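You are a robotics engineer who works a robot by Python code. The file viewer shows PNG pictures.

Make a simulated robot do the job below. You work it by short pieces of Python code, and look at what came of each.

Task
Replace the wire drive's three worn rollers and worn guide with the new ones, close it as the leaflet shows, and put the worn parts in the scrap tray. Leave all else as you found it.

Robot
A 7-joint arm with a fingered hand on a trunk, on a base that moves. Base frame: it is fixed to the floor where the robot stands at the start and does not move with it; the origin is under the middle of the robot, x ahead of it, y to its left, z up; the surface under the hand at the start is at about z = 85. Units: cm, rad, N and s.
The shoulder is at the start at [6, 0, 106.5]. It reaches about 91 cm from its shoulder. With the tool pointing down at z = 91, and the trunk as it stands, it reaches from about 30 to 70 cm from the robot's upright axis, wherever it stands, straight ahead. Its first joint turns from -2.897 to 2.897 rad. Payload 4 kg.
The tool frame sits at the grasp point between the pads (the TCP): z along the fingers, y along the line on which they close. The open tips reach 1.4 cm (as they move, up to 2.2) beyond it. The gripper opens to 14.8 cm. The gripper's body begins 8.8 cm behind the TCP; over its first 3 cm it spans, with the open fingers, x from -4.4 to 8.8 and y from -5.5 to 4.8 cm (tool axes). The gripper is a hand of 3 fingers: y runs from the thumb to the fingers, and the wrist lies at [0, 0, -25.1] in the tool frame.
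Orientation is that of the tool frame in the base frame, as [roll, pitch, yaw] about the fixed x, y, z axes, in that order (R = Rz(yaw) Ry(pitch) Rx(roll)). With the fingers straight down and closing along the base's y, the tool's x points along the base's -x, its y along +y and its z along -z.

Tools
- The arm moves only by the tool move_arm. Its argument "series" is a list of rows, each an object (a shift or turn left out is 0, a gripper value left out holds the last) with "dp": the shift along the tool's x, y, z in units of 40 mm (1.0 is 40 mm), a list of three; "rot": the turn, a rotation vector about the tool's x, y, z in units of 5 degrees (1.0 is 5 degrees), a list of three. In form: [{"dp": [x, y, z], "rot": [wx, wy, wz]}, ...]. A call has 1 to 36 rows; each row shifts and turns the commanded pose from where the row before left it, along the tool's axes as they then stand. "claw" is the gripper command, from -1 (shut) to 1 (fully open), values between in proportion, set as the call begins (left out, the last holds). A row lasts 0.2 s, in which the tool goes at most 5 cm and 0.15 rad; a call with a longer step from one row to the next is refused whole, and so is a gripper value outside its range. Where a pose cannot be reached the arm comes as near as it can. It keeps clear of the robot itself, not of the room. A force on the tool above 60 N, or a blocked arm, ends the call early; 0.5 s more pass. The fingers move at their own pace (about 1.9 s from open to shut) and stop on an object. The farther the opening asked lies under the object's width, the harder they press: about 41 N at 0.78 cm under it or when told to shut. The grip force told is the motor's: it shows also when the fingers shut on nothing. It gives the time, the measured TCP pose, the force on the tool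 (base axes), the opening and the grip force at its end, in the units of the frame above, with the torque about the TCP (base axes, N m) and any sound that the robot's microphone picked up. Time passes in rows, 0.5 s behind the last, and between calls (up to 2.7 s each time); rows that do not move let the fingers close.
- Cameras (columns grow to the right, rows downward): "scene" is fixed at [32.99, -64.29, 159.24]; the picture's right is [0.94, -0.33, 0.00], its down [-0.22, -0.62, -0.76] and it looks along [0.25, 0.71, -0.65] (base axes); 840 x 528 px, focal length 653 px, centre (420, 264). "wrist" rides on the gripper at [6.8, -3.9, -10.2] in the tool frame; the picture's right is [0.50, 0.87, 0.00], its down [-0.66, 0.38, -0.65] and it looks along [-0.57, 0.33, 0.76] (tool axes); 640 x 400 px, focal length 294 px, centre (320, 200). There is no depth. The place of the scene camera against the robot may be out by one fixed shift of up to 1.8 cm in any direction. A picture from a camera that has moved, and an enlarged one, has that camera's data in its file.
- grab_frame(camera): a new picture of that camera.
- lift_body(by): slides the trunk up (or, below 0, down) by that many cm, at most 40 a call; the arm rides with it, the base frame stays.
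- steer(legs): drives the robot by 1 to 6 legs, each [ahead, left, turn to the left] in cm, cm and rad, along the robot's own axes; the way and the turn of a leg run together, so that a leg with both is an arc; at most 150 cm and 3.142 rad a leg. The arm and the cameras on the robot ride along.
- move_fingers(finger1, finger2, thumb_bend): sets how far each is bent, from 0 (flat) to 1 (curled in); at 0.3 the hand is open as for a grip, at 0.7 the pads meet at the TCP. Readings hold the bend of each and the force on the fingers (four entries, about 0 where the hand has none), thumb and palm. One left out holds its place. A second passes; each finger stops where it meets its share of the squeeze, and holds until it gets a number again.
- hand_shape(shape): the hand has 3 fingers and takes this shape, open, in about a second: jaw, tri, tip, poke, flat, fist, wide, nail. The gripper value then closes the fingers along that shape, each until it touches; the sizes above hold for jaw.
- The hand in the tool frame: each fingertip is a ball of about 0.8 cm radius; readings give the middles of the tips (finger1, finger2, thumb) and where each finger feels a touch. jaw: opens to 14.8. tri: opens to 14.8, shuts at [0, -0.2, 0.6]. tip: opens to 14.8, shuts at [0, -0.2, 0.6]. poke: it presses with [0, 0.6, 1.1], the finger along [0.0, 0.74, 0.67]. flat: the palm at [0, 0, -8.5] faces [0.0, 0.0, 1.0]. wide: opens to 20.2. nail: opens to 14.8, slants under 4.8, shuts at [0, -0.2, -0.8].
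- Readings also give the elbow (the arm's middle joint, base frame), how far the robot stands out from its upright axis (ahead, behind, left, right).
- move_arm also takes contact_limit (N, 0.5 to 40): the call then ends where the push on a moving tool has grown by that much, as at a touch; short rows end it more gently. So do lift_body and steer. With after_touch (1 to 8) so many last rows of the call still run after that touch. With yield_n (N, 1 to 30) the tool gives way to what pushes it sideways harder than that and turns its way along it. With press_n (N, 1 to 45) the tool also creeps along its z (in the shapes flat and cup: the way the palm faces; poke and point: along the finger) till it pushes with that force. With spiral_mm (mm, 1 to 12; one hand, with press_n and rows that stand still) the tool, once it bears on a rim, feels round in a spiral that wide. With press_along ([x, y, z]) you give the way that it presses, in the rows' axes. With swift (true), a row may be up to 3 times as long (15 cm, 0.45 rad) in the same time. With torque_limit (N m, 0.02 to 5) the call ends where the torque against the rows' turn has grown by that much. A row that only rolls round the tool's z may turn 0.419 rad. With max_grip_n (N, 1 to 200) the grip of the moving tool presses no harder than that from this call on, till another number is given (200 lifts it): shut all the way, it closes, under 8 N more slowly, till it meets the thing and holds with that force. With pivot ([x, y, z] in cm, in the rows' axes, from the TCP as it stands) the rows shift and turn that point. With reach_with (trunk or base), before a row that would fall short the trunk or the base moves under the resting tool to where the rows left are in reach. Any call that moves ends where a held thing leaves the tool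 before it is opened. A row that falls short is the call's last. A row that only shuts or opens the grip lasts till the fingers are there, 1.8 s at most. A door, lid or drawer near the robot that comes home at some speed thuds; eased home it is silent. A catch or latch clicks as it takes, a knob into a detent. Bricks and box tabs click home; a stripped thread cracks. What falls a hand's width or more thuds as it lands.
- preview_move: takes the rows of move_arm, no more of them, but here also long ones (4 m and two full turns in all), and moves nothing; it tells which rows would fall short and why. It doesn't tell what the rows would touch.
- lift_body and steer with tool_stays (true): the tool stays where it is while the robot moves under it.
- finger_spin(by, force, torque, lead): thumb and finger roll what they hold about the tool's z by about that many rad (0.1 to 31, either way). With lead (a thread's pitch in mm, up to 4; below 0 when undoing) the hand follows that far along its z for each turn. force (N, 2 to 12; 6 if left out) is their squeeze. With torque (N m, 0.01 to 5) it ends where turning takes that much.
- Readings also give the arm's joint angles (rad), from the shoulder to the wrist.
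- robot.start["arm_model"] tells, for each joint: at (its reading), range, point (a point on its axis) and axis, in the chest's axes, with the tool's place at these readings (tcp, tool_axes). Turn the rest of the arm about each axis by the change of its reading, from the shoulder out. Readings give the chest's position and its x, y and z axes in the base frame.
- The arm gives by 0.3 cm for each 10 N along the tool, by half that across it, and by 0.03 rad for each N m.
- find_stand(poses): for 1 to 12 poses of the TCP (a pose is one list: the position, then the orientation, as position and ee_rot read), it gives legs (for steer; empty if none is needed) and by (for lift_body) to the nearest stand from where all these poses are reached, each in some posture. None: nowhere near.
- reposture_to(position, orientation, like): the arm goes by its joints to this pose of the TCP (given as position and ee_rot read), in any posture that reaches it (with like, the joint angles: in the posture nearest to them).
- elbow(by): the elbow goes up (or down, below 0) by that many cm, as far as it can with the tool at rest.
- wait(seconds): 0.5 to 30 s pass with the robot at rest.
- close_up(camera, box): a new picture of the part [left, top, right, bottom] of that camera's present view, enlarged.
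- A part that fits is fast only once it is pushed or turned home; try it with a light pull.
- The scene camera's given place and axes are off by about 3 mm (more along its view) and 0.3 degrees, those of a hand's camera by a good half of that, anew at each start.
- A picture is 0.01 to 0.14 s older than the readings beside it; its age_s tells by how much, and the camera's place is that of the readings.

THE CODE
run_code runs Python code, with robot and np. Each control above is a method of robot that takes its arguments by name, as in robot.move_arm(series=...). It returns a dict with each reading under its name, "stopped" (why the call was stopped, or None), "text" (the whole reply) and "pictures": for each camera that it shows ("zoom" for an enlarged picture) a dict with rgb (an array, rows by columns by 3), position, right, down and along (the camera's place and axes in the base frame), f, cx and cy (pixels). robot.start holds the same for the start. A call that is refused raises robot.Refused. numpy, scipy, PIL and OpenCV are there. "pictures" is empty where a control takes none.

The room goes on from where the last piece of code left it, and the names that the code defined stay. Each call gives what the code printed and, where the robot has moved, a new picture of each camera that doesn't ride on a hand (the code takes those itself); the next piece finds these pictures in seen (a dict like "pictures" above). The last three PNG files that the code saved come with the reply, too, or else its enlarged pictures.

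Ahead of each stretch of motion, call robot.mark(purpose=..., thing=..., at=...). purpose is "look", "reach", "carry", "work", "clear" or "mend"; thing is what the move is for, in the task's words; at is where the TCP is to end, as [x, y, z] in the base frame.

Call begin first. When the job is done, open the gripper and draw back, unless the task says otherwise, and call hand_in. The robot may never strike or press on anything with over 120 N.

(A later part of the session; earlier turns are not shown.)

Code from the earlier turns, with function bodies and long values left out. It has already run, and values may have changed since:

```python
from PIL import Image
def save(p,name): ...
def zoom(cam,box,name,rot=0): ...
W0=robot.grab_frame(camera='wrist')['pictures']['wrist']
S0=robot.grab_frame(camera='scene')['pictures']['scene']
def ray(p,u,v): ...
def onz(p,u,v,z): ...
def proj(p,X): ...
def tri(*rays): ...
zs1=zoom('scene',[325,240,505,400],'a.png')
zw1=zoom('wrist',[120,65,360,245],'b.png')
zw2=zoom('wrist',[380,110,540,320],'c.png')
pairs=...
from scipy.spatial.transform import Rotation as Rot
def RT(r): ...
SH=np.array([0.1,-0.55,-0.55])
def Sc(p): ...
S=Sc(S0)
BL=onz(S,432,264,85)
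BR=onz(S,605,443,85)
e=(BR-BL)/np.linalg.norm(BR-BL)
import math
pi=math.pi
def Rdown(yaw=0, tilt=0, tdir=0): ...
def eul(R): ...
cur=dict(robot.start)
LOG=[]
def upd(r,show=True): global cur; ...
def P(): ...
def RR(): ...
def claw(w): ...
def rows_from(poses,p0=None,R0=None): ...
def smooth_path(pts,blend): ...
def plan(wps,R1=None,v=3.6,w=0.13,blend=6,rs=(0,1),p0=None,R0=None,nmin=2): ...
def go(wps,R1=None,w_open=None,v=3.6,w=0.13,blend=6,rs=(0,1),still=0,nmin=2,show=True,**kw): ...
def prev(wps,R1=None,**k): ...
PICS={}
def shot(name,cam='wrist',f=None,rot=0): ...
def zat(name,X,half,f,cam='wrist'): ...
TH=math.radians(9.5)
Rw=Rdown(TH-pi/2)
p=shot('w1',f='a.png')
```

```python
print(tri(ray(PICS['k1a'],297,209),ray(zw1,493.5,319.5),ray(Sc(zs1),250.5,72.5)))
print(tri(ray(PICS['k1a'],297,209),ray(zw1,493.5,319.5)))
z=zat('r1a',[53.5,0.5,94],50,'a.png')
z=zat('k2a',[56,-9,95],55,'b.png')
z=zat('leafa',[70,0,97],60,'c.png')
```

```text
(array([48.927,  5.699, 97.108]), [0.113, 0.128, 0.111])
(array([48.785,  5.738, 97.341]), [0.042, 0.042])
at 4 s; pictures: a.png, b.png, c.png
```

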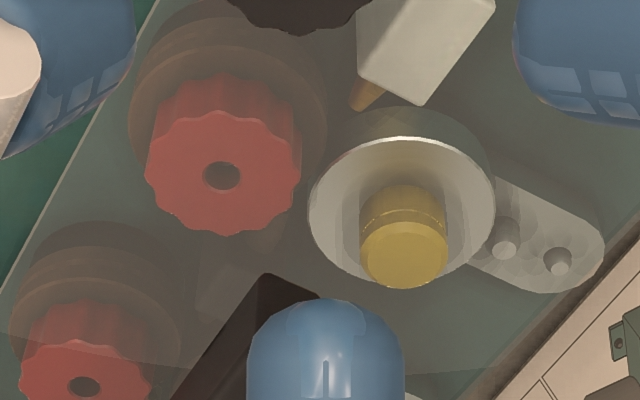

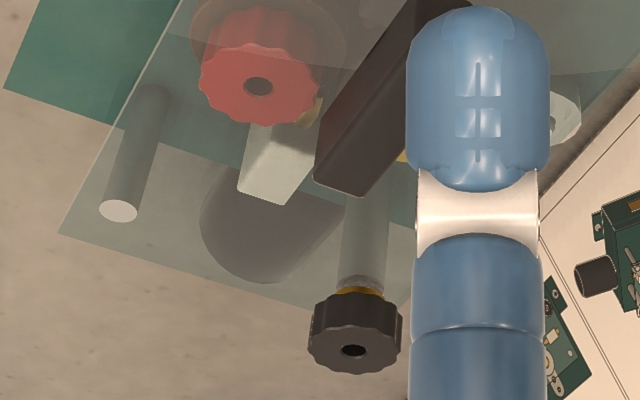

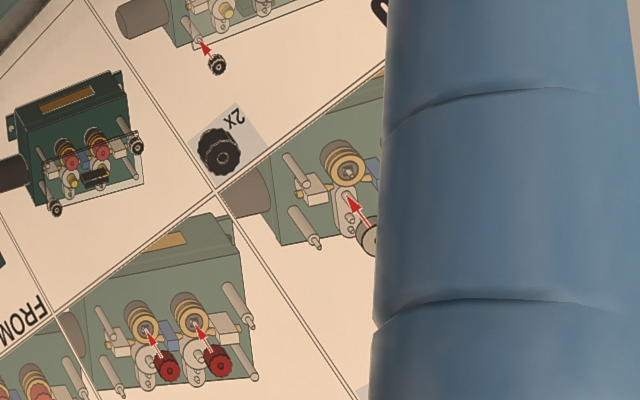

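```python
from scipy.optimize import least_squares
OBS=[]  # (pic, view id, name, u, v)
def ob(p,vid,name,u,v): OBS.append((p,vid,name,u,v))
for k,(a,b) in pairs.items():
    if k in('P_far',): continue
    ob(zs1,'S',k,*a); ob(zw1,0,k,*b)
ob(PICS['k1a'],1,'K1',297,209);ob(PICS['r1a'],1,'R1',221.5,175);ob(PICS['r1a'],1,'R2',83,386)
ob(PICS['k2a'],1,'K2',353,350);ob(PICS['k2a'],1,'R2',258,86);ob(PICS['k2a'],1,'P_near',118,211)
CAL={'w':np.zeros(6),'s':np.r_[SH,0,0,0],'v':{}}
def corr(p,c,cv=None,scene=False):
    q=dict(p);A=np.array([p['right'],p['down'],p['along']],float).T
    U,_,Vt=np.linalg.svd(A);A=U@Vt
    pos=np.array(p['position'],float)+(c[:3] if scene else A@c[:3]); A=A@Rot.from_rotvec(c[3:]).as_matrix()
    if cv is not None: pos=pos+cv[:3];A=Rot.from_rotvec(cv[3:]).as_matrix()@A
    q['position']=pos;q['right'],q['down'],q['along']=A.T;return q
def Wc(p): return corr(p,CAL['w'])
def Sc(p): return corr(p,CAL['s'],scene=True)
PT={};PRI=[]
def BA(verbose=True):
    names=sorted({o[2] for o in OBS});vids=sorted({o[1] for o in OBS if o[1]!='S'})
    X0=[]
    for n in names:
        rs=[ray(Sc(p) if vid=='S' else Wc(p),u,v) for p,vid,nn,u,v in OBS if nn==n]
        X0.append(tri(*rs)[0] if len(rs)>1 else rs[0][0]+rs[0][1]*15)
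    x0=np.r_[CAL['w'],CAL['s'],np.zeros(6*len(vids)),np.ravel(X0)]
    def un(x): return x[:6],x[6:12],x[12:12+6*len(vids)].reshape(-1,6),x[12+6*len(vids):].reshape(-1,3)
    def res(x):
        w,s,V,X=un(x);r=[]
        for p,vid,n,u,v in OBS:
            q=corr(p,s,scene=True) if vid=='S' else corr(p,w,V[vids.index(vid)])
            r+=list((proj(q,X[names.index(n)])-[u,v])/1.2)
        r+=list(w/[.15,.15,.15,.003,.003,.003])+list(s/[1,1,1,.005,.005,.005])+list((V/[.04,.04,.04,.001,.001,.001]).ravel())
        for n,val,sg in PRI:
            if n in names: r+=list((X[names.index(n)]-val)/sg)
        return np.array(r)
    o=least_squares(res,x0,x_scale='jac');w,s,V,X=un(o.x)
    CAL['w']=w;CAL['s']=s;CAL['v']=dict(zip(vids,V));PT.update(dict(zip(names,X)))
    sd=np.sqrt(np.diag(np.linalg.pinv(o.jac.T@o.jac)));sX=un(sd)[3]
    if verbose:
        print('w',w[:3],w[3:]*1000,'s',s[:3],s[3:]*1000,'cost',o.cost,'maxres',np.abs(o.fun[:2*len(OBS)]).max())
        for n,x,e in zip(names,X,sX): print(n,x,e)
BA()
d=PT['R1']-PT['R2'];print(np.linalg.norm(d),math.degrees(math.atan2(d[1],d[0])))
d=PT['K1']-PT['P_near'];print(np.linalg.norm(d[:2]),math.degrees(math.atan2(d[1],d[0])))
z=Wc(PICS['k1a']);print('knob dia',np.linalg.norm(onz(z,207,208,PT['K1'][2])-onz(z,389,208,PT['K1'][2])))
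a=onz(z,298,119,PT['K1'][2]);o,d=ray(z,298,91);t=((a-o)[:2]@d[:2])/(d[:2]@d[:2]);print('knob bottom',o+t*d)
z=Wc(PICS['r1a']);print('red dia',np.linalg.norm(onz(z,144,174,PT['R1'][2])-onz(z,302,174,PT['R1'][2])))
```

```text
w [ 0.063  0.003 -0.025] [ 0.987  0.186 -0.472] s [ 0.064  0.501 -0.903] [-1.113  0.151  0.35 ] cost 1.9026831901389836 maxres 0.6754372274351539
K1 [48.791  5.813 97.31 ] [0.069 0.082 0.27 ]
K2 [ 58.907 -11.212  97.304] [0.11  0.119 0.245]
P_near [ 51.802 -12.372  95.33 ] [0.078 0.124 0.253]
R1 [51.262  0.339 94.726] [0.072 0.077 0.272]
R2 [52.359 -6.385 94.742] [0.074 0.096 0.261]
cornerL [44.56   7.059 91.091] [0.106 0.151 0.354]
6.812583605797117 99.26625356636654
18.432633129264392 99.40282494888396
knob dia 2.588371840059641
knob bottom [47.965  6.833 96.328]
red dia 3.020700691254189
at 4 s; pictures: none, as the robot has not moved
```

```python
K1=PT['K1'].copy()
robot.mark(purpose='reach',thing='left black cover knob',at=[K1[0],K1[1],97.45])
go([[K1[0],K1[1],100],[K1[0],K1[1],97.45]],Rw,w_open=3.8,v=1.5,blend=1.5,contact_limit=6)
z=zat('k1b',K1,70,'a.png')
print(onz(Wc(z),320,200,K1[2]))
robot.mark(purpose='work',thing='left black cover knob',at=[K1[0],K1[1],97.6])
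r=upd(robot.finger_spin(by=-6.3,lead=-1.0,force=8))
print(r['text'])
z=zat('k1c',K1,70,'b.png')
z=zat('k1s',K1,35,'c.png',cam='scene')
```

```text
t 6.6 pos [48.89, 5.83, 97.57] rot [3.139, -0.004, 1.737] F [0.0, -0.2, 0.5] M [0.04, 0.01, -0.01] w 3.7 gf 0.0 stop None
    ["joints allow a turn about the tool's z of: [4.014, -3.142]"]
[48.805  5.895 97.31 ]
t 41.0 pos [48.7, 5.78, 97.57] rot [3.135, -0.004, 1.756] F [0.8, -0.5, 0.1] M [0.01, -0.01, -0.02] w 2.89 gf 0.0 stop None
    ['mean force: [-0.25, -0.21, -0.09]', 'fingers rolled: -6.301', 'strokes: 4']
t: 41.0
position: [48.7, 5.78, 97.57]
ee_rot: [3.135, -0.004, 1.756]
force: [0.8, -0.5, 0.1]
mean force: [-0.25, -0.21, -0.09]
moment: [0.01, -0.01, -0.02]
gripper_width: 2.89
finger_force: 0.0
shape: tip
bend: [0.62, 0.62, 0.62]
finger forces: [0.0, 0.0, 0.0, 0.0, 0.0, 0.1]
fingertips: [[1.85, 1.06, 0.64], [-1.99, 1.13, 0.67], [0.03, -2.32, 0.6]]
joint angles: [-0.208, 0.316, -0.091, 1.836, 0.04, 0.983, -0.086]
elbow: [19.86, 2.37, 137.39]
trunk travel left (down, up): [-50.0, 9.0]
robot x, y, heading: [-0.27, -0.11, 0.005]
stands out: [53.7, 28.5, 33.3, 26.1]
chest position: [0.06, -0.06, 106.46]
chest axes: [[1.0, 0.0, -0.0001], [0.0, 1.0, -0.0001], [0.0001, 0.0001, 1.0]]
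fingers rolled: -6.301
strokes: 4
at 41 s; pictures: scene, a.png, b.png, c.png
```

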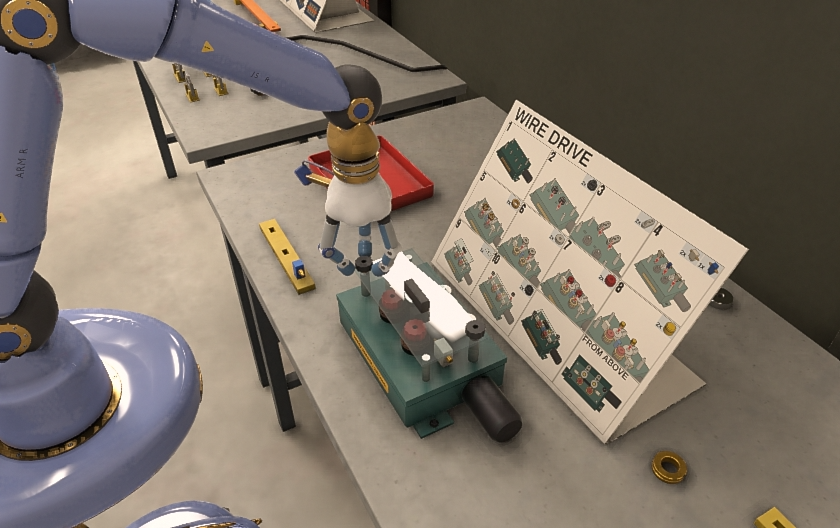

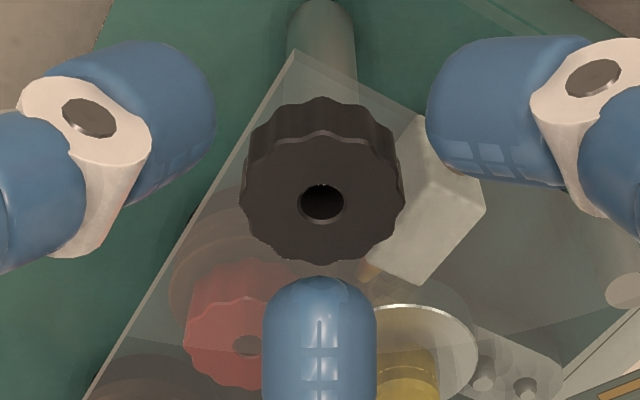

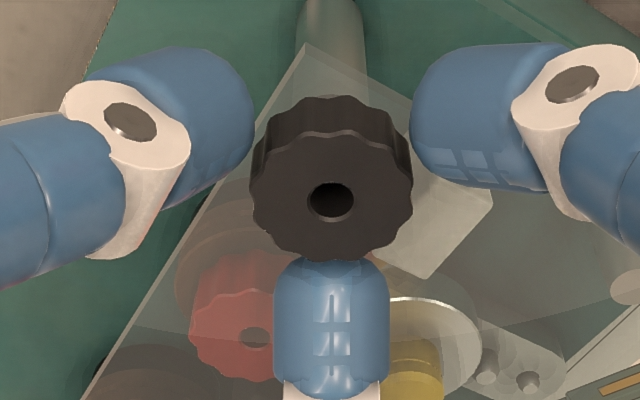

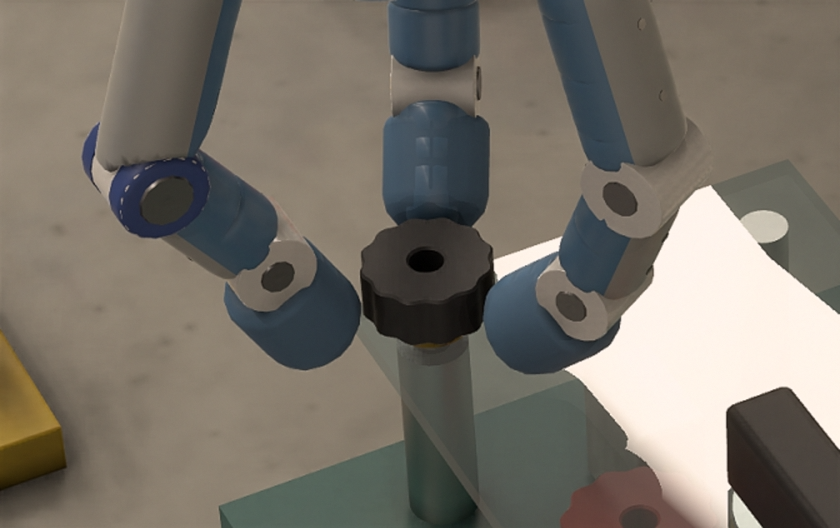

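```python
import time
def zat_axis(p,u,v,xy):
    o,d=ray(p,u,v);t=((np.array(xy[:2])-o[:2])@d[:2])/(d[:2]@d[:2]);return o+t*d
print(zat_axis(Sc(zs1),250.5,72.5,K1),zat_axis(Sc(PICS['k1s']),425,259.5,K1))
print(zat_axis(Wc(PICS['k1b']),322,203,K1),zat_axis(Wc(PICS['k1c']),330.5,200.5,K1))
for n in('k1b','k1c'):
    p=PICS[n];print(p['position'],p['tcp'],p['R'].T@(p['position']-p['tcp']))
print(onz(Wc(PICS['k1b']),294,49,95.7),onz(Wc(PICS['k1c']),306,43,95.7))
am=robot.start['arm_model']
def FK(r,q=None):
    q=np.array(r['joint angles'] if q is None else q);R=np.eye(3);t=np.zeros(3);pts=[]
    for i in range(7):
        a=np.array(am['axis'][i]);a=a/np.linalg.norm(a);p=np.array(am['point'][i]);pts.append(R@p+t)
        Ri=Rot.from_rotvec(a*(q[i]-am['at'][i])).as_matrix();t=R@(p-Ri@p)+t;R=R@Ri
    C=np.array(r['chest axes']).T;c=np.array(r['chest position'])
    return c+C@(R@np.array(am['tcp'])+t),C@R@np.array(am['tool_axes']).T,[c+C@p for p in pts]
for l in LOG: print(l['position'],FK(l)[0],l['ee_rot'],np.array(eul(FK(l)[1])))
```

```text
[48.773  5.817 97.32 ] [48.784  5.814 97.427]
[48.863  5.873 97.315] [48.939  5.942 97.268]
[ 43.9   11.65 107.74] [48.89  5.83 97.57] [  6.606  -3.932 -10.154]
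[ 43.73  11.8  107.77] [48.7   5.78 97.57] [  6.873  -3.709 -10.197]
[47.411  6.96  95.7  ] [47.433  7.131 95.7  ]
[36.31, -1.18, 110.96] [ 36.409  -1.171 110.966] [-3.141, 0.0, -3.141] [-3.141 -0.002 -3.142]
[49.22, 6.0, 102.43] [ 49.17    5.873 102.473] [-3.137, 0.002, 1.737] [-3.138  0.004  1.736]
[48.89, 5.83, 97.57] [48.78   5.711 97.51 ] [3.139, -0.004, 1.737] [ 3.139 -0.005  1.738]
[48.7, 5.78, 97.57] [48.82   5.731 97.604] [3.135, -0.004, 1.756] [ 3.133 -0.004  1.756]
at 41 s; pictures: none, as the robot has not moved
```

```python
def P(): return FK(cur)[0]
def RR():
    U,_,Vt=np.linalg.svd(FK(cur)[1]);return U@Vt
def fkpose(r):
    p,R,_=FK(r);U,_,Vt=np.linalg.svd(R);return p,U@Vt
for p,r in ((W0,robot.start),(zw1,robot.start),(zw2,robot.start),(PICS['w1'],LOG[1]),(PICS['k1a'],LOG[1]),(PICS['r1a'],LOG[1]),(PICS['k2a'],LOG[1]),(PICS['k1b'],LOG[2]),(PICS['k1c'],LOG[3])):
    p['tcp'],p['R']=fkpose(r)
MT=np.array([6.75,-3.9,-10.2])
As=[p['R'].T@np.array([p['right'],p['down'],p['along']]).T for p in (W0,PICS['w1'],PICS['k1b'],PICS['k1c'])]
MR=Rot.from_matrix(np.array(As)).mean().as_matrix();print(MR.T)
for p,A in zip((W0,PICS['w1'],PICS['k1b'],PICS['k1c']),As): print(p['R'].T@(p['position']-p['tcp']),Rot.from_matrix(MR.T@A).as_rotvec()*1000)
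def tipc(r=None):
    r=cur if r is None else r
    t=np.array(r['fingertips']);A=2*(t[1:,:2]-t[0,:2]);b=(t[1:,:2]**2).sum(1)-(t[0,:2]**2).sum()
    c=np.linalg.solve(A,b);rad=np.linalg.norm(t[0,:2]-c);p,R=fkpose(r)
    return p+R@np.r_[c,t[:,2].mean()],c,rad
def spin_rows(ang,dz=0,step=0.40):
    n=max(2,int(math.ceil(abs(ang)/step))+1);sp=np.ones(n);sp[0]=sp[-1]=0.5;sp/=sp.sum()
    return [{'dp':[0,0,dz*f/4],'rot':[0,0,ang*f/math.radians(5)]} for f in sp]
def grip(n=10,**kw):
    r=upd(robot.move_arm(series=[{}],claw=-1,max_grip_n=n,**kw));c=tipc();print('   centre',c[0],c[1],round(c[2],2),'ff',r['finger forces']);return r
robot.mark(purpose='work',thing='left black cover knob',at=[K1[0],K1[1],97.8])
upd(robot.move_arm(series=spin_rows(2.62),claw=claw(3.5)))
print(cur['joint angles'],P())
grip(10)
upd(robot.move_arm(series=spin_rows(-5.24,-0.2)+[{},{},{}]))
print(cur['joint angles'],P(),tipc())
z=zat('k1s2',K1,35,'c.png',cam='scene')
```

```text
[[ 0.5    0.866 -0.001]
 [-0.655  0.378 -0.654]
 [-0.566  0.328  0.756]]
[  6.674  -3.906 -10.191] [-2.168 -0.061  0.499]
[  6.768  -3.95  -10.282] [0.641 1.925 0.951]
[  6.717  -3.8   -10.206] [ 0.62  -0.435 -0.439]
[  6.948  -3.799 -10.168] [ 0.907 -1.429 -1.01 ]
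t 43.0 pos [48.67, 5.78, 97.61] rot [-3.135, -0.004, -0.865] F [0.2, -0.1, -0.3] M [0.0, 0.01, 0.01] w 3.46 gf 0.1 stop None
    ["joints allow a turn about the tool's z of: [1.396, -5.76]"]
[-0.574, 0.354, -0.536, 1.838, 0.215, 0.998, 2.386] [48.782  5.715 97.599]
t 44.1 pos [48.68, 5.8, 97.61] rot [-3.135, -0.002, -0.86] F [-0.2, 0.6, 0.1] M [0.04, 0.01, -0.01] w 1.87 gf 7.4 stop None
    ['mean force: [0.14, 0.17, 0.61]', 'touch: [[1.11, 0.73, 0.62], [-0.99, 0.61, 0.63], [0.01, -1.22, 0.63]]', "joints allow a turn about the tool's z of: [1.396, -5.76]"]
   centre [48.796  5.69  96.996] [0.076 0.031] 1.8 ff [5.1, 5.9, 0.0, 0.0, 5.8, 0.0]
t 48.4 pos [48.79, 5.88, 97.74] rot [-3.137, 0.006, -1.907] F [-0.1, 2.0, -0.5] M [0.01, -0.03, -0.01] w 2.02 gf 6.9 stop None
    ['mean force: [0.18, 0.67, -0.83]', 'touch: [[1.06, 0.65, 0.61], [-1.05, 0.66, 0.57], [-0.01, -1.29, 0.62]]', "joints allow a turn about the tool's z of: [6.283, -0.524]"]
[0.159, 0.33, 0.353, 1.834, -0.129, 0.991, -2.56] [48.854  5.802 97.711] (array([48.804,  5.744, 97.121]), array([0.076, 0.031]), np.float64(1.8014704609021692))
at 48 s; pictures: scene, c.png
```

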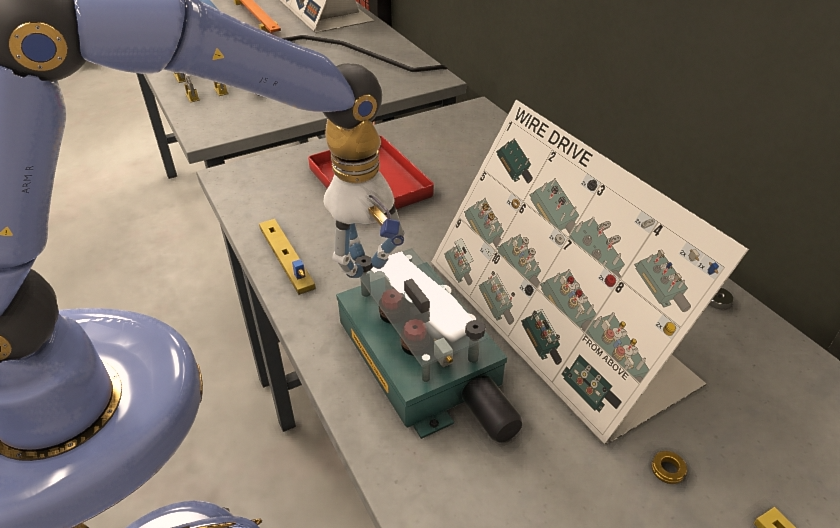

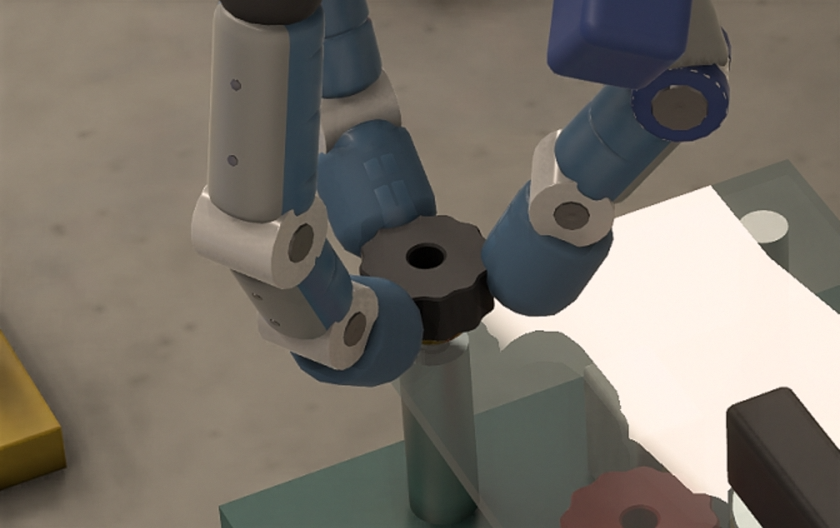

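```python
def yaw_of(R): return math.atan2(R[1,0],R[0,0])
def spin_to(target,ang,step=0.40,pre=0,post=0):
    # roll by ang about tool z while the TCP slides to target and the tool stays upright
    p0,R0=P(),RR();y0=yaw_of(R0)
    n=max(2,int(math.ceil(abs(ang)/step))+1);sp=np.ones(n);sp[0]=sp[-1]=0.5;u=np.cumsum(sp)/sp.sum()
    poses=[(p0+(np.array(target)-p0)*f,Rdown(y0-pi-ang*f)) for f in u]
    rows=rows_from(poses)
    # only-roll rows may be long; keep them pure rolls
    for r in rows: r['rot'][0]=r['rot'][1]=0.0
    return [{}]*pre+rows+[{}]*post
def mF(r=None):
    r=cur if r is None else r
    return np.array(r.get('mean force',r['force']))
TURN={'K1':6.3+5.24}
def undo(name,xy,zg,wopen,pitch=0.1,nmax=8,A=5.24,gn=10,pull=0.32):
    # zg: TCP height for the knob when it is home
    for i in range(nmax):
        z=zg+TURN[name]/(2*pi)*pitch
        r=upd(robot.move_arm(series=spin_to([xy[0],xy[1],z],A,pre=1),claw=claw(wopen)),False)
        if r['stopped']: print(r['text']);return False
        r=upd(robot.move_arm(series=[{}],claw=-1,max_grip_n=gn),False);z0=P()[2];f0=mF()[2];c=tipc()
        r=upd(robot.move_arm(series=spin_rows(-A,-(pull+A/2/pi*pitch))+[{}]*3),False)
        TURN[name]+=A
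        print(name,'turns %.2f'%(TURN[name]/2/pi),'c',c[0],'rise %.2f'%(P()[2]-z0),'f0 %.2f'%f0,'F',mF(),'w',cur['gripper_width'],'q7',cur['joint angles'][6],r['stopped'])
        if r['stopped']: print(r['text']);return False
        if mF()[2]>-1.0: return True
    return False
print(cur.keys())
free=undo('K1',[48.8,5.72],97.5,3.4,nmax=3)
print(free)
z=zat('k1s3',K1,35,'c.png',cam='scene')
```

```text
dict_keys(['stopped', 'text', 't', 'position', 'ee_rot', 'force', 'mean force', 'moment', 'gripper_width', 'finger_force', 'shape', 'bend', 'finger forces', 'fingertips', 'touch', 'joint angles', 'elbow', "joints allow a turn about the tool's z of", 'trunk travel left (down, up)', 'robot x, y, heading', 'stands out', 'chest position', 'chest axes', 'pictures'])
K1 turns 2.67 c [48.761  5.69  97.207] rise 0.27 f0 0.29 F [ 0.86  3.7  -7.6 ] w 1.92 q7 -2.578 None
K1 turns 3.50 c [48.777  5.796 97.356] rise 0.26 f0 0.19 F [-0.63  3.87 -5.67] w 2.14 q7 -2.573 None
K1 turns 4.34 c [48.765  5.828 97.318] rise 0.42 f0 0.18 F [0.01 0.01 0.58] w 2.18 q7 -2.567 None
True
at 80 s; pictures: scene, c.png
```

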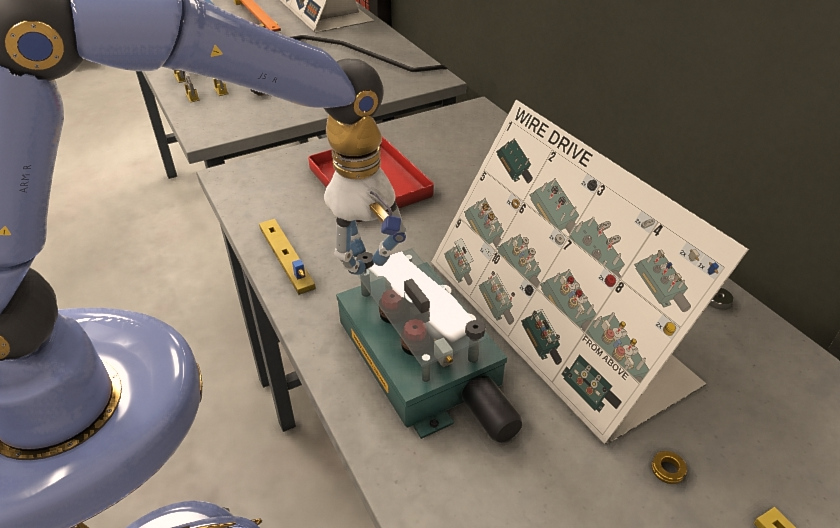

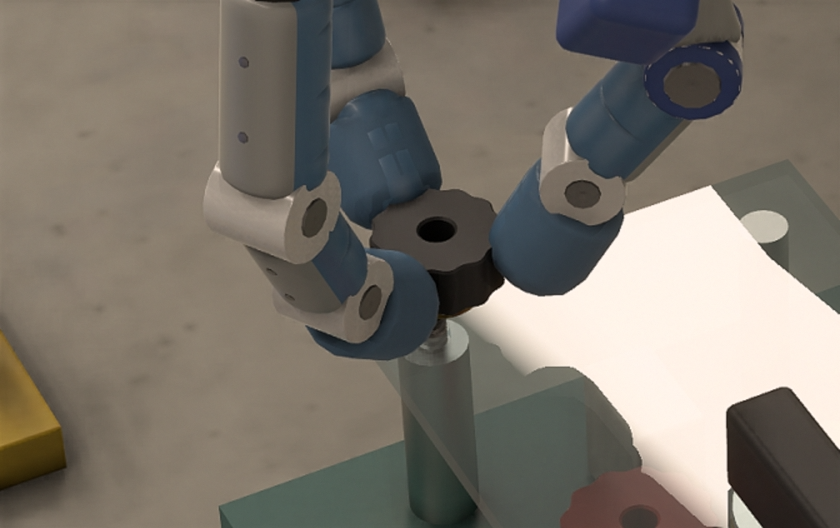

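```python
print(P(),eul(RR()),cur['fingertips'],cur['touch'],tipc())
ZFREE={'K1':P()[2]}
en=np.array([math.cos(TH),math.sin(TH),0]);es=np.array([-math.sin(TH),math.cos(TH),0])
def NS(n,s,z): return en*n+es*s+np.array([0,0,z])
def toNS(p): return np.array([np.dot(p,en),np.dot(p,es),p[2]])
def up(p,h): return np.array(p,float)+[0,0,h]
def atz(p,z): return np.array([p[0],p[1],z],float)
def touch_down(dz,lim=3,step=0.25,**kw):
    n=int(math.ceil(dz/step));d=RR().T@np.array([0,0,-dz/n])/4
    return upd(robot.move_arm(series=[{'dp':d.tolist()}]*n,contact_limit=lim,**kw))
PARK={'K1':NS(50.5,9.5,87.1)}
robot.mark(purpose='carry',thing='left black cover knob',at=PARK['K1'].tolist())
go([up(P(),3.0),atz(PARK['K1'],100.5),atz(PARK['K1'],88.6)],Rw,w=0.145,blend=5,rs=(0.03,0.8))
z=zat('k1p',up(P(),-0.5),90,'a.png')
touch_down(2.5,3)
print(P())
z=zat('k1ps',P(),35,'c.png',cam='scene')
```

```text
[48.881  5.617 98.377] [-3.1367106591870715, 0.007491196141659051, -1.9068982834011492] [[1.47, 0.67, 0.55], [-1.73, 0.93, 0.59], [-0.09, -1.81, 0.48]] [[0.91, 0.38, 0.56], [-1.15, 0.69, 0.51], [-0.02, -1.2, 0.52]] (array([48.962,  5.801, 97.838]), array([-0.196, -0.013]), np.float64(1.8004652570188422))
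t 85.2 pos [48.13, 17.79, 88.57] rot [-3.137, 0.001, 1.738] F [0.1, -0.3, -0.6] M [-0.01, 0.01, 0.01] w 2.15 gf 6.7 stop None
    ['touch: [[0.89, 0.45, 0.63], [-1.21, 0.6, 0.64], [0.0, -1.14, 0.44]]', "joints allow a turn about the tool's z of: [3.665, -4.014]"]
t 87.5 pos [48.1, 17.73, 86.96] rot [-3.139, 0.001, 1.738] F [0.8, -0.4, 0.6] M [0.01, 0.01, -0.01] w 2.14 gf 9.0 stop stopped in row 9: the force on the tool changed by as much as was asked; the commanded pose now lies on the row's line, as far along as the tool got
    ['touch: [[0.94, 0.44, 0.6], [-1.21, 0.62, 0.58], [0.0, -1.19, 0.54]]', "joints allow a turn about the tool's z of: [3.665, -4.014]", "stopped in row 9: the force on the tool changed by as much as was asked; the commanded pose now lies on the row's line, as far along as the tool got"]
[48.137 17.768 86.924]
at 87 s; pictures: scene, a.png, c.png
```

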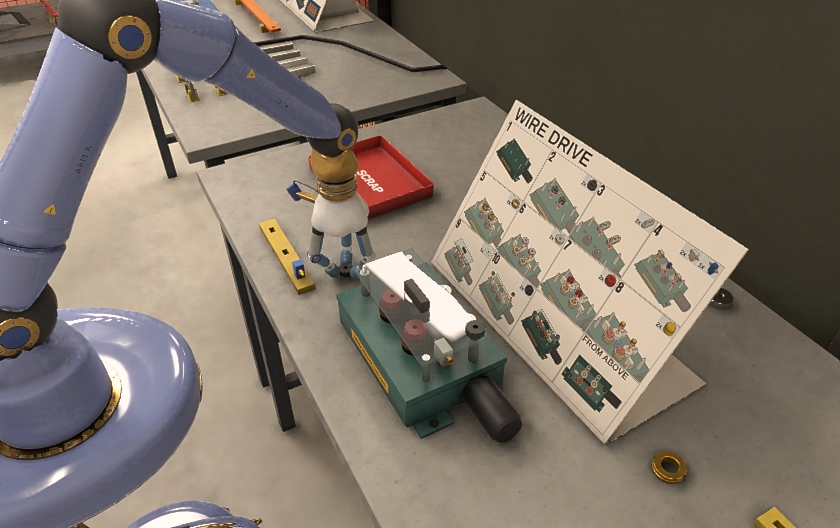

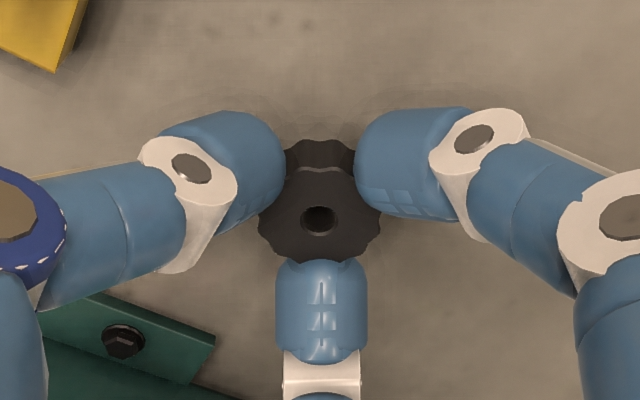

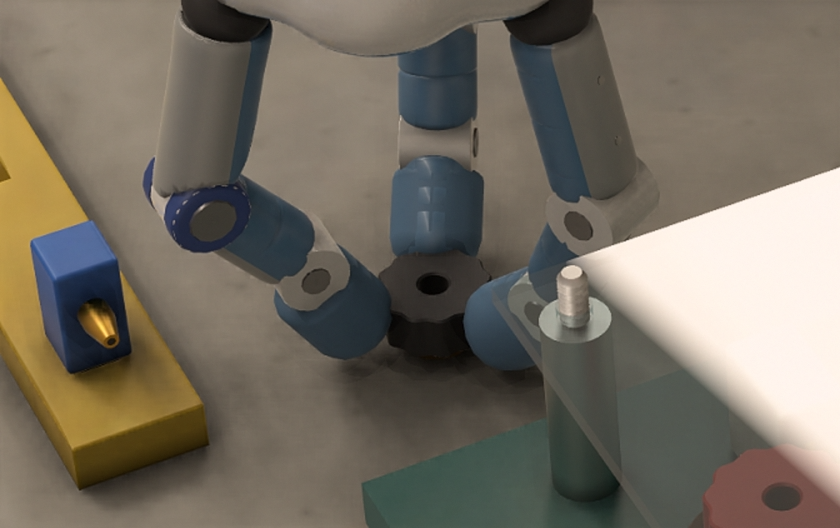

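```python
PARK['K1']=atz(tipc()[0],P()[2]);print(PARK)
K2=PT['K2'].copy()
robot.mark(purpose='clear',thing='left black cover knob',at=up(P(),6).tolist())
upd(robot.move_arm(series=[{},{}],claw=claw(4.0)))
robot.mark(purpose='reach',thing='right black cover knob',at=[K2[0],K2[1],97.5])
Rs=Rdown(TH-pi/2-2.62)
go([atz(P(),103),atz(K2,103.5),atz(K2,100.5)],Rs,w=0.145,blend=5,rs=(0.2,0.97))
p=shot('w2',f='a.png');z=zat('k2b',K2,60,'b.png')
z=zat('k1ps',PARK['K1'],30,'c.png',cam='scene');print(P(),cur['joint angles'])
```

```text
{'K1': array([48.155, 17.572, 86.924])}
t 88.8 pos [48.1, 17.74, 86.95] rot [-3.139, 0.001, 1.738] F [0.5, 0.2, -0.2] M [0.01, -0.03, 0.0] w 3.92 gf 0.0 stop None
    ['mean force: [0.11, 0.07, 0.26]', "joints allow a turn about the tool's z of: [3.665, -4.014]"]
t 94.4 pos [58.87, -11.26, 100.57] rot [-3.136, 0.004, -0.884] F [0.5, -0.2, -0.6] M [-0.02, -0.04, 0.01] w 3.94 gf 0.0 stop None
    ["joints allow a turn about the tool's z of: [1.222, -5.585]"]
[ 58.833 -11.185 100.489] [-0.124, 0.663, -0.56, 1.283, 0.354, 1.292, 2.019]
at 94 s; pictures: scene, a.png, b.png, c.png
```

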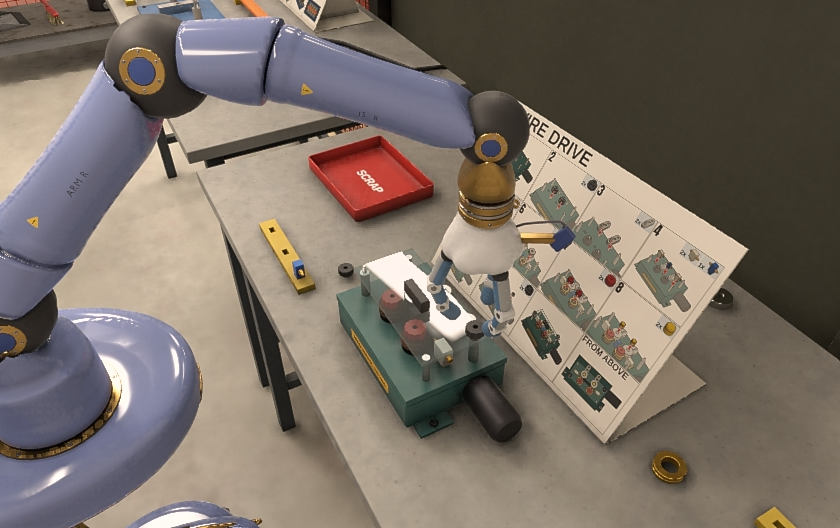

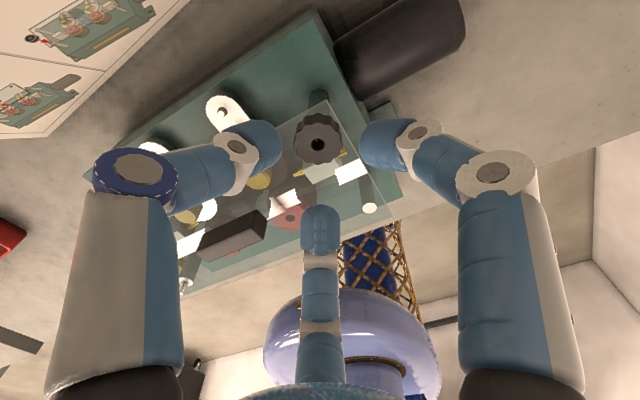

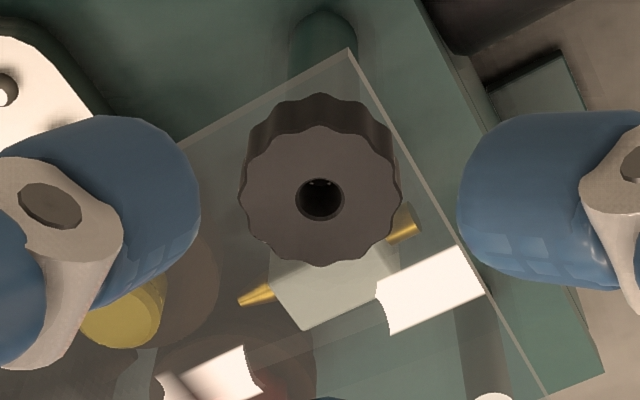

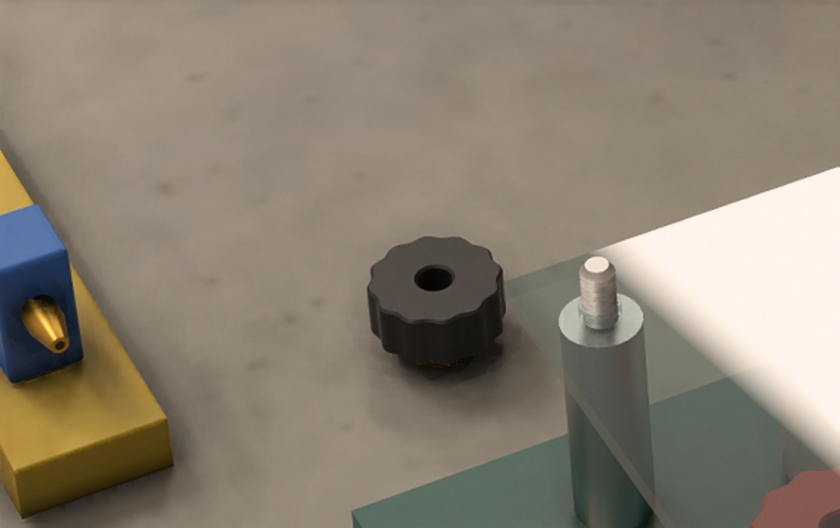

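```python
MT=np.array([6.77,-3.87,-10.2])
def nom(p):
    q=dict(p);q['position']=p['tcp']+p['R']@MT;q['right'],q['down'],q['along']=(p['R']@MR).T;return q
def Wc(p): return corr(nom(p),CAL['w'])
def BA(verbose=True):
    names=sorted({o[2] for o in OBS});vids=sorted({o[1] for o in OBS if o[1]!='S'})
    X0=[]
    for n in names:
        rs=[ray(Sc(p) if vid=='S' else Wc(p),u,v) for p,vid,nn,u,v in OBS if nn==n]
        X0.append(PT[n] if n in PT else tri(*rs)[0] if len(rs)>1 else rs[0][0]+rs[0][1]*15)
    x0=np.r_[CAL['w'],CAL['s'],np.zeros(6*len(vids)),np.ravel(X0)]
    def un(x): return x[:6],x[6:12],x[12:12+6*len(vids)].reshape(-1,6),x[12+6*len(vids):].reshape(-1,3)
    def res(x):
        w,s,V,X=un(x);r=[]
        for p,vid,n,u,v in OBS:
            q=corr(p,s,scene=True) if vid=='S' else corr(nom(p),w,V[vids.index(vid)])
            r+=list((proj(q,X[names.index(n)])-[u,v])/1.3)
        r+=list(w/[.15,.15,.15,.003,.003,.003])+list(s/[1,1,1,.005,.005,.005])+list((V/[.035,.035,.035,.001,.001,.001]).ravel())
        for n,val,sg in PRI:
            if n in names: r+=list((X[names.index(n)]-val)/sg)
        return np.array(r)
    o=least_squares(res,x0,x_scale='jac');w,s,V,X=un(o.x)
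    CAL['w']=w;CAL['s']=s;CAL['v']=dict(zip(vids,V));PT.update(dict(zip(names,X)))
    sd=np.sqrt(np.diag(np.linalg.pinv(o.jac.T@o.jac)));sX=un(sd)[3]
    if verbose:
        print('w',w[:3],w[3:]*1000,sd[:3],'s',s[:3],s[3:]*1000,'cost',o.cost,'maxres',np.abs(o.fun[:2*len(OBS)]).max())
        for n,x,e in zip(names,X,sX): print(n,x,e,toNS(x))
ob(PICS['k2b'],3,'K2',319.5,200);ob(PICS['k1b'],2,'K1',322,203)
z=zat('pn2',PT['P_near'],40,'a.png')
z=robot.close_up(camera='wrist',box=[200,200,520,400])['pictures']['zoom'];z['tcp']=P();z['R']=RR();PICS['body']=z
Image.fromarray(z['rgb'].astype(np.uint8)).save('b.png')
BA()
```

```text
w [ 0.03  -0.022 -0.056] [-1.144  0.306 -0.916] [0.069 0.13  0.132] s [ 0.07   0.62  -0.953] [-1.47   0.112 -0.736] cost 3.8447093810700044 maxres 0.650130203127901
K1 [48.779  5.839 97.288] [0.051 0.059 0.21 ] [49.074 -2.292 97.288]
K2 [ 58.873 -11.163  97.325] [0.059 0.061 0.19 ] [ 56.223 -20.727  97.325]
P_near [ 51.787 -12.353  95.34 ] [0.05  0.078 0.199] [ 49.037 -20.731  95.34 ]
R1 [51.242  0.361 94.721] [0.048 0.049 0.213] [50.599 -8.101 94.721]
R2 [52.342 -6.362 94.743] [0.045 0.058 0.203] [ 50.574 -14.914  94.743]
cornerL [44.545  7.119 91.022] [0.104 0.14  0.3  ] [45.109 -0.33  91.022]
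at 94 s; pictures: a.png, b.png
```

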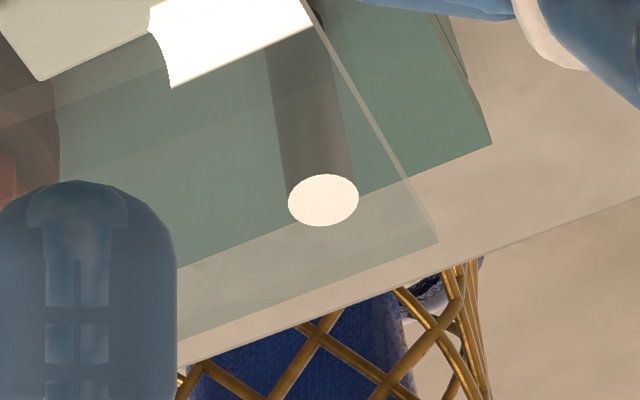

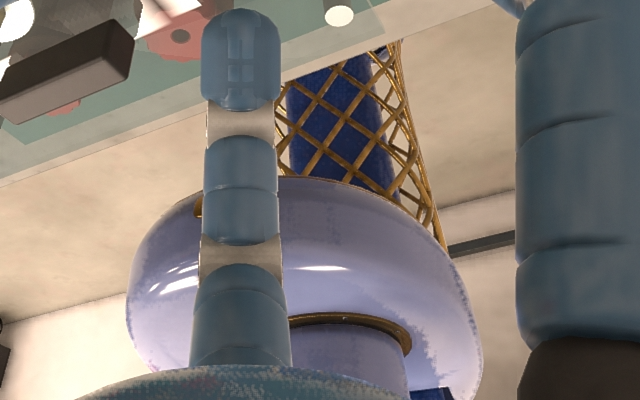

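```python
ob(PICS['pn2'],3,'P_near',323.5,200);BA(False)
b=Wc(PICS['body'])
for k,uv in {'domeL':(125,305),'domeR':(484,355),'dome low':(300,177),'latR1':(441,235),'latR2':(402,50),'colL':(288,130),'colR':(388,150),'logo':(197,205),'ring front':(330,313),'ringR':(412,348),'latL':(279,110)}.items():
    o,d=ray(b,*uv);print(k,'az %.1f'%math.degrees(math.atan2(d[1],d[0])),[ (o+d*(x-o[0])/d[0]).round(1).tolist() for x in (24,15,6,0,-10)])
S=Sc(S0)
print('logo',tri(ray(b,197,205),ray(S,200,381)))
zoom('scene',[60,290,300,528],'a.png');zoom('wrist',[0,200,260,400],'b.png',180);zoom('wrist',[440,60,640,330],'c.png',180)
```

```text
domeL az 148.6 [[24.0, 11.6, 91.6], [15.0, 17.1, 87.5], [6.0, 22.6, 83.5], [0.0, 26.2, 80.7], [-10.0, 32.3, 76.2]]
domeR az 179.7 [[24.0, -13.9, 97.9], [15.0, -13.9, 95.2], [6.0, -13.8, 92.4], [0.0, -13.8, 90.6], [-10.0, -13.7, 87.6]]
dome low az 165.7 [[24.0, -3.4, 83.4], [15.0, -1.1, 77.6], [6.0, 1.2, 71.8], [0.0, 2.7, 67.9], [-10.0, 5.3, 61.4]]
latR1 az 178.9 [[24.0, -13.2, 90.2], [15.0, -13.1, 85.8], [6.0, -12.9, 81.4], [0.0, -12.8, 78.5], [-10.0, -12.6, 73.7]]
latR2 az -180.0 [[24.0, -14.1, 72.3], [15.0, -14.1, 64.2], [6.0, -14.1, 56.0], [0.0, -14.1, 50.5], [-10.0, -14.1, 41.4]]
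colL az 164.8 [[24.0, -2.6, 78.5], [15.0, -0.2, 71.6], [6.0, 2.3, 64.7], [0.0, 3.9, 60.1], [-10.0, 6.7, 52.5]]
colR az 175.7 [[24.0, -10.9, 82.6], [15.0, -10.2, 76.6], [6.0, -9.5, 70.6], [0.0, -9.1, 66.5], [-10.0, -8.3, 59.9]]
logo az 154.6 [[24.0, 5.9, 84.2], [15.0, 10.2, 78.5], [6.0, 14.5, 72.8], [0.0, 17.3, 69.0], [-10.0, 22.1, 62.7]]
ring front az 167.5 [[24.0, -4.7, 94.3], [15.0, -2.7, 90.8], [6.0, -0.7, 87.3], [0.0, 0.6, 85.0], [-10.0, 2.8, 81.1]]
ringR az 174.1 [[24.0, -9.7, 97.1], [15.0, -8.8, 94.1], [6.0, -7.9, 91.2], [0.0, -7.3, 89.3], [-10.0, -6.2, 86.0]]
latL az 163.8 [[24.0, -1.9, 76.0], [15.0, 0.7, 68.6], [6.0, 3.3, 61.2], [0.0, 5.1, 56.3], [-10.0, 8.0, 48.0]]
logo (array([22.555,  5.951, 82.558]), [0.946, 0.946])
at 94 s; pictures: a.png, b.png, c.png
```

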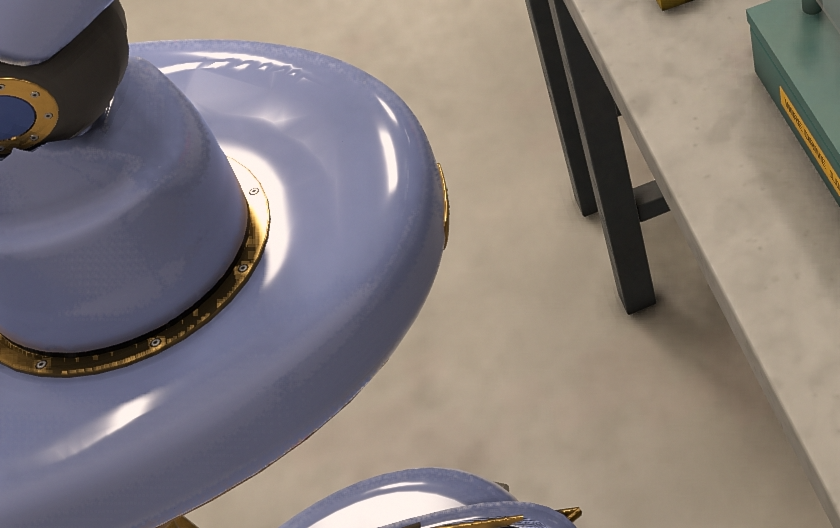

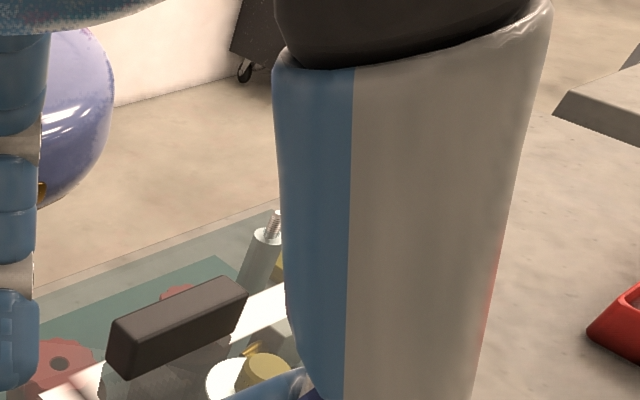

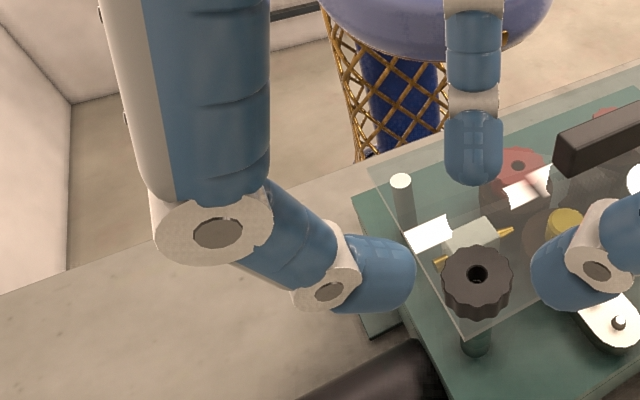

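```python
K2=PT['K2'].copy();print(K2)
robot.mark(purpose='reach',thing='right black cover knob',at=[K2[0],K2[1],97.45])
go([atz(K2,97.45)],Rdown(TH-pi/2-2.62),v=1.2,contact_limit=6)
robot.mark(purpose='work',thing='right black cover knob',at=[K2[0],K2[1],98.2])
def stroke(name,A=5.24,gn=10,pull=0.22,pitch=0.1):
    r=upd(robot.move_arm(series=[{}],claw=-1,max_grip_n=gn),False);z0=P()[2];f0=mF()[2];c=tipc()
    r=upd(robot.move_arm(series=spin_rows(-A,-(pull+A/2/pi*pitch))+[{}]*3),False)
    TURN[name]=TURN.get(name,0)+A
    print(name,'turns %.2f'%(TURN[name]/2/pi),'c',c[0],'->',tipc()[0],'rise %.2f'%(P()[2]-z0),'f0 %.2f'%f0,'F',mF(),'M',cur['moment'],'w',cur['gripper_width'],'q7',cur['joint angles'][6],r['stopped'])
    if r['stopped']: print(r['text'])
    return r
def undo(name,xy,zg,wopen,pitch=0.1,nmax=8,A=5.24,gn=10,minturn=3.4,first=False):
    for i in range(nmax):
        if not(first and i==0):
            z=zg+TURN[name]/(2*pi)*pitch
            r=upd(robot.move_arm(series=spin_to([xy[0],xy[1],z],A,pre=1),claw=claw(wopen)),False)
            if r['stopped']: print(r['text']);return False
        test=(TURN.get(name,0)+A)/2/pi>=minturn
        r=stroke(name,A,gn,0.28 if test else 0.05,pitch)
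        if r['stopped']: return False
        if test and mF()[2]>-0.9: return True
    return False
free=undo('K2',K2,97.45,3.4,nmax=6,first=True,minturn=3.4)
print(free,P())
z=zat('k2s',K2,35,'c.png',cam='scene')
```

```text
[ 58.875 -11.161  97.33 ]
t 96.0 pos [58.97, -11.16, 97.5] rot [3.141, -0.001, -0.885] F [0.3, -0.7, -0.7] M [-0.01, -0.01, 0.0] w 3.94 gf 0.1 stop None
    ["joints allow a turn about the tool's z of: [1.222, -5.76]"]
K2 turns 0.83 c [ 58.757 -11.176  96.792] -> [ 58.945 -11.111  97.045] rise 0.17 f0 0.15 F [-0.41  2.1  -0.21] M [0.03, 0.02, -0.04] w 2.1 q7 -2.754 None
K2 turns 1.67 c [ 58.914 -11.143  97.075] -> [ 58.857 -11.158  97.144] rise 0.05 f0 0.05 F [-3.81  2.09 -0.15] M [0.06, 0.04, -0.03] w 1.99 q7 -2.758 None
K2 turns 2.50 c [ 58.887 -11.131  96.989] -> [ 58.87  -10.966  97.022] rise 0.02 f0 0.24 F [-0.97  0.53 -0.56] M [0.02, 0.01, -0.03] w 1.93 q7 -2.754 None
K2 turns 3.34 c [ 58.852 -11.012  97.255] -> [ 58.825 -11.181  97.385] rise 0.13 f0 0.35 F [-0.59  0.04 -1.11] M [0.0, -0.02, -0.01] w 1.8 q7 -2.752 None
K2 turns 4.17 c [ 58.889 -11.06   97.199] -> [ 58.796 -11.21   97.562] rise 0.39 f0 0.38 F [ 0.5  -0.12 -0.43] M [0.01, -0.02, 0.0] w 1.91 q7 -2.754 None
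True [ 58.831 -11.2    98.195]
at 141 s; pictures: scene, c.png
```

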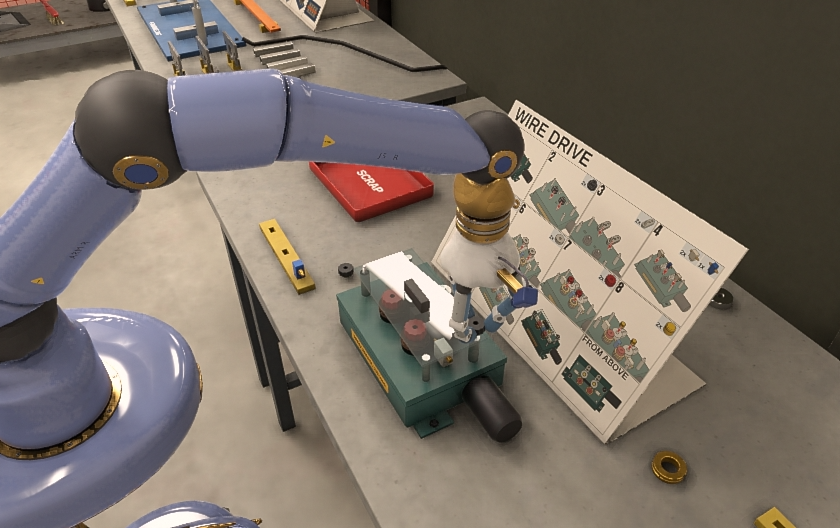

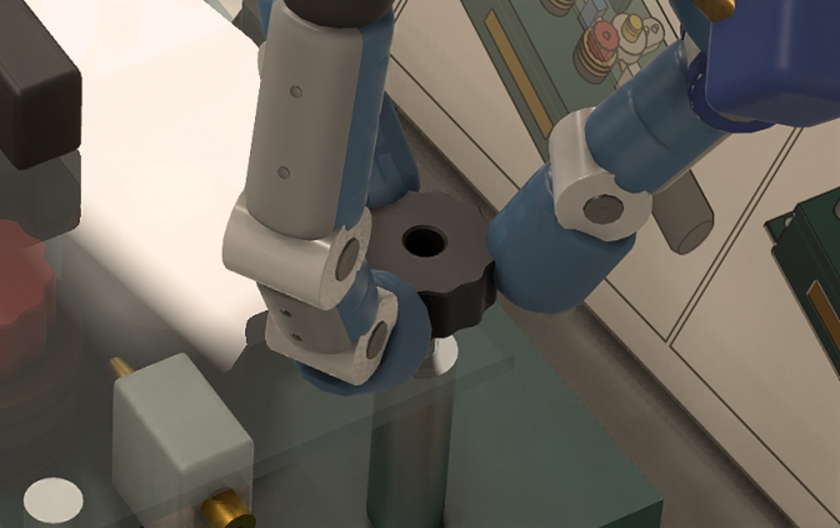

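```python
ZFREE['K2']=P()[2]
PARK['K2']=NS(57.5,10.5,86.95)
robot.mark(purpose='carry',thing='right black cover knob',at=PARK['K2'].tolist())
r=go([up(P(),1.0)],v=0.5,contact_limit=4)
if not r['stopped']:
    go([atz(P(),102.5),atz(PARK['K2'],102),atz(PARK['K2'],88.0)],Rw,w=0.145,blend=4.5,rs=(0.02,0.8))
    z=zat('k2p',up(P(),-0.5),90,'a.png')
    touch_down(1.8,3)
    print(P(),tipc())
```

```text
t 141.8 pos [58.9, -11.25, 99.2] rot [-3.135, -0.005, -1.925] F [-0.5, -0.4, 0.6] M [0.01, 0.01, 0.02] w 1.91 gf 6.4 stop None
    ['touch: [[1.09, 0.59, 0.59], [-1.04, 0.56, 0.54], [-0.03, -1.2, 0.62]]', "joints allow a turn about the tool's z of: [6.283, -0.524]"]
t 147.3 pos [55.02, 19.83, 88.18] rot [-3.141, -0.003, 1.736] F [0.7, 0.2, -0.2] M [-0.02, -0.02, -0.02] w 1.79 gf 6.8 stop None
    ['touch: [[1.09, 0.66, 0.57], [-1.09, 0.59, 0.65], [0.02, -1.13, 0.57]]', "joints allow a turn about the tool's z of: [3.491, -3.84]"]
t 149.2 pos [54.94, 19.96, 87.06] rot [3.141, -0.003, 1.736] F [0.2, 0.5, 0.6] M [0.0, -0.03, -0.03] w 1.83 gf 8.1 stop stopped in row 7: the force on the tool changed by as much as was asked; the commanded pose now lies on the row's line, as far along as the tool got
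    ['touch: [[1.11, 0.66, 0.66], [-1.06, 0.69, 0.63], [-0.01, -1.12, 0.58]]', "joints allow a turn about the tool's z of: [3.491, -3.84]", "stopped in row 7: the force on the tool changed by as much as was asked; the commanded pose now lies on the row's line, as far along as the tool got"]
[54.998 20.086 87.106] (array([55.096, 20.202, 86.54 ]), array([0.096, 0.115]), np.float64(1.7879220912960005))
at 149 s; pictures: scene, a.png
```

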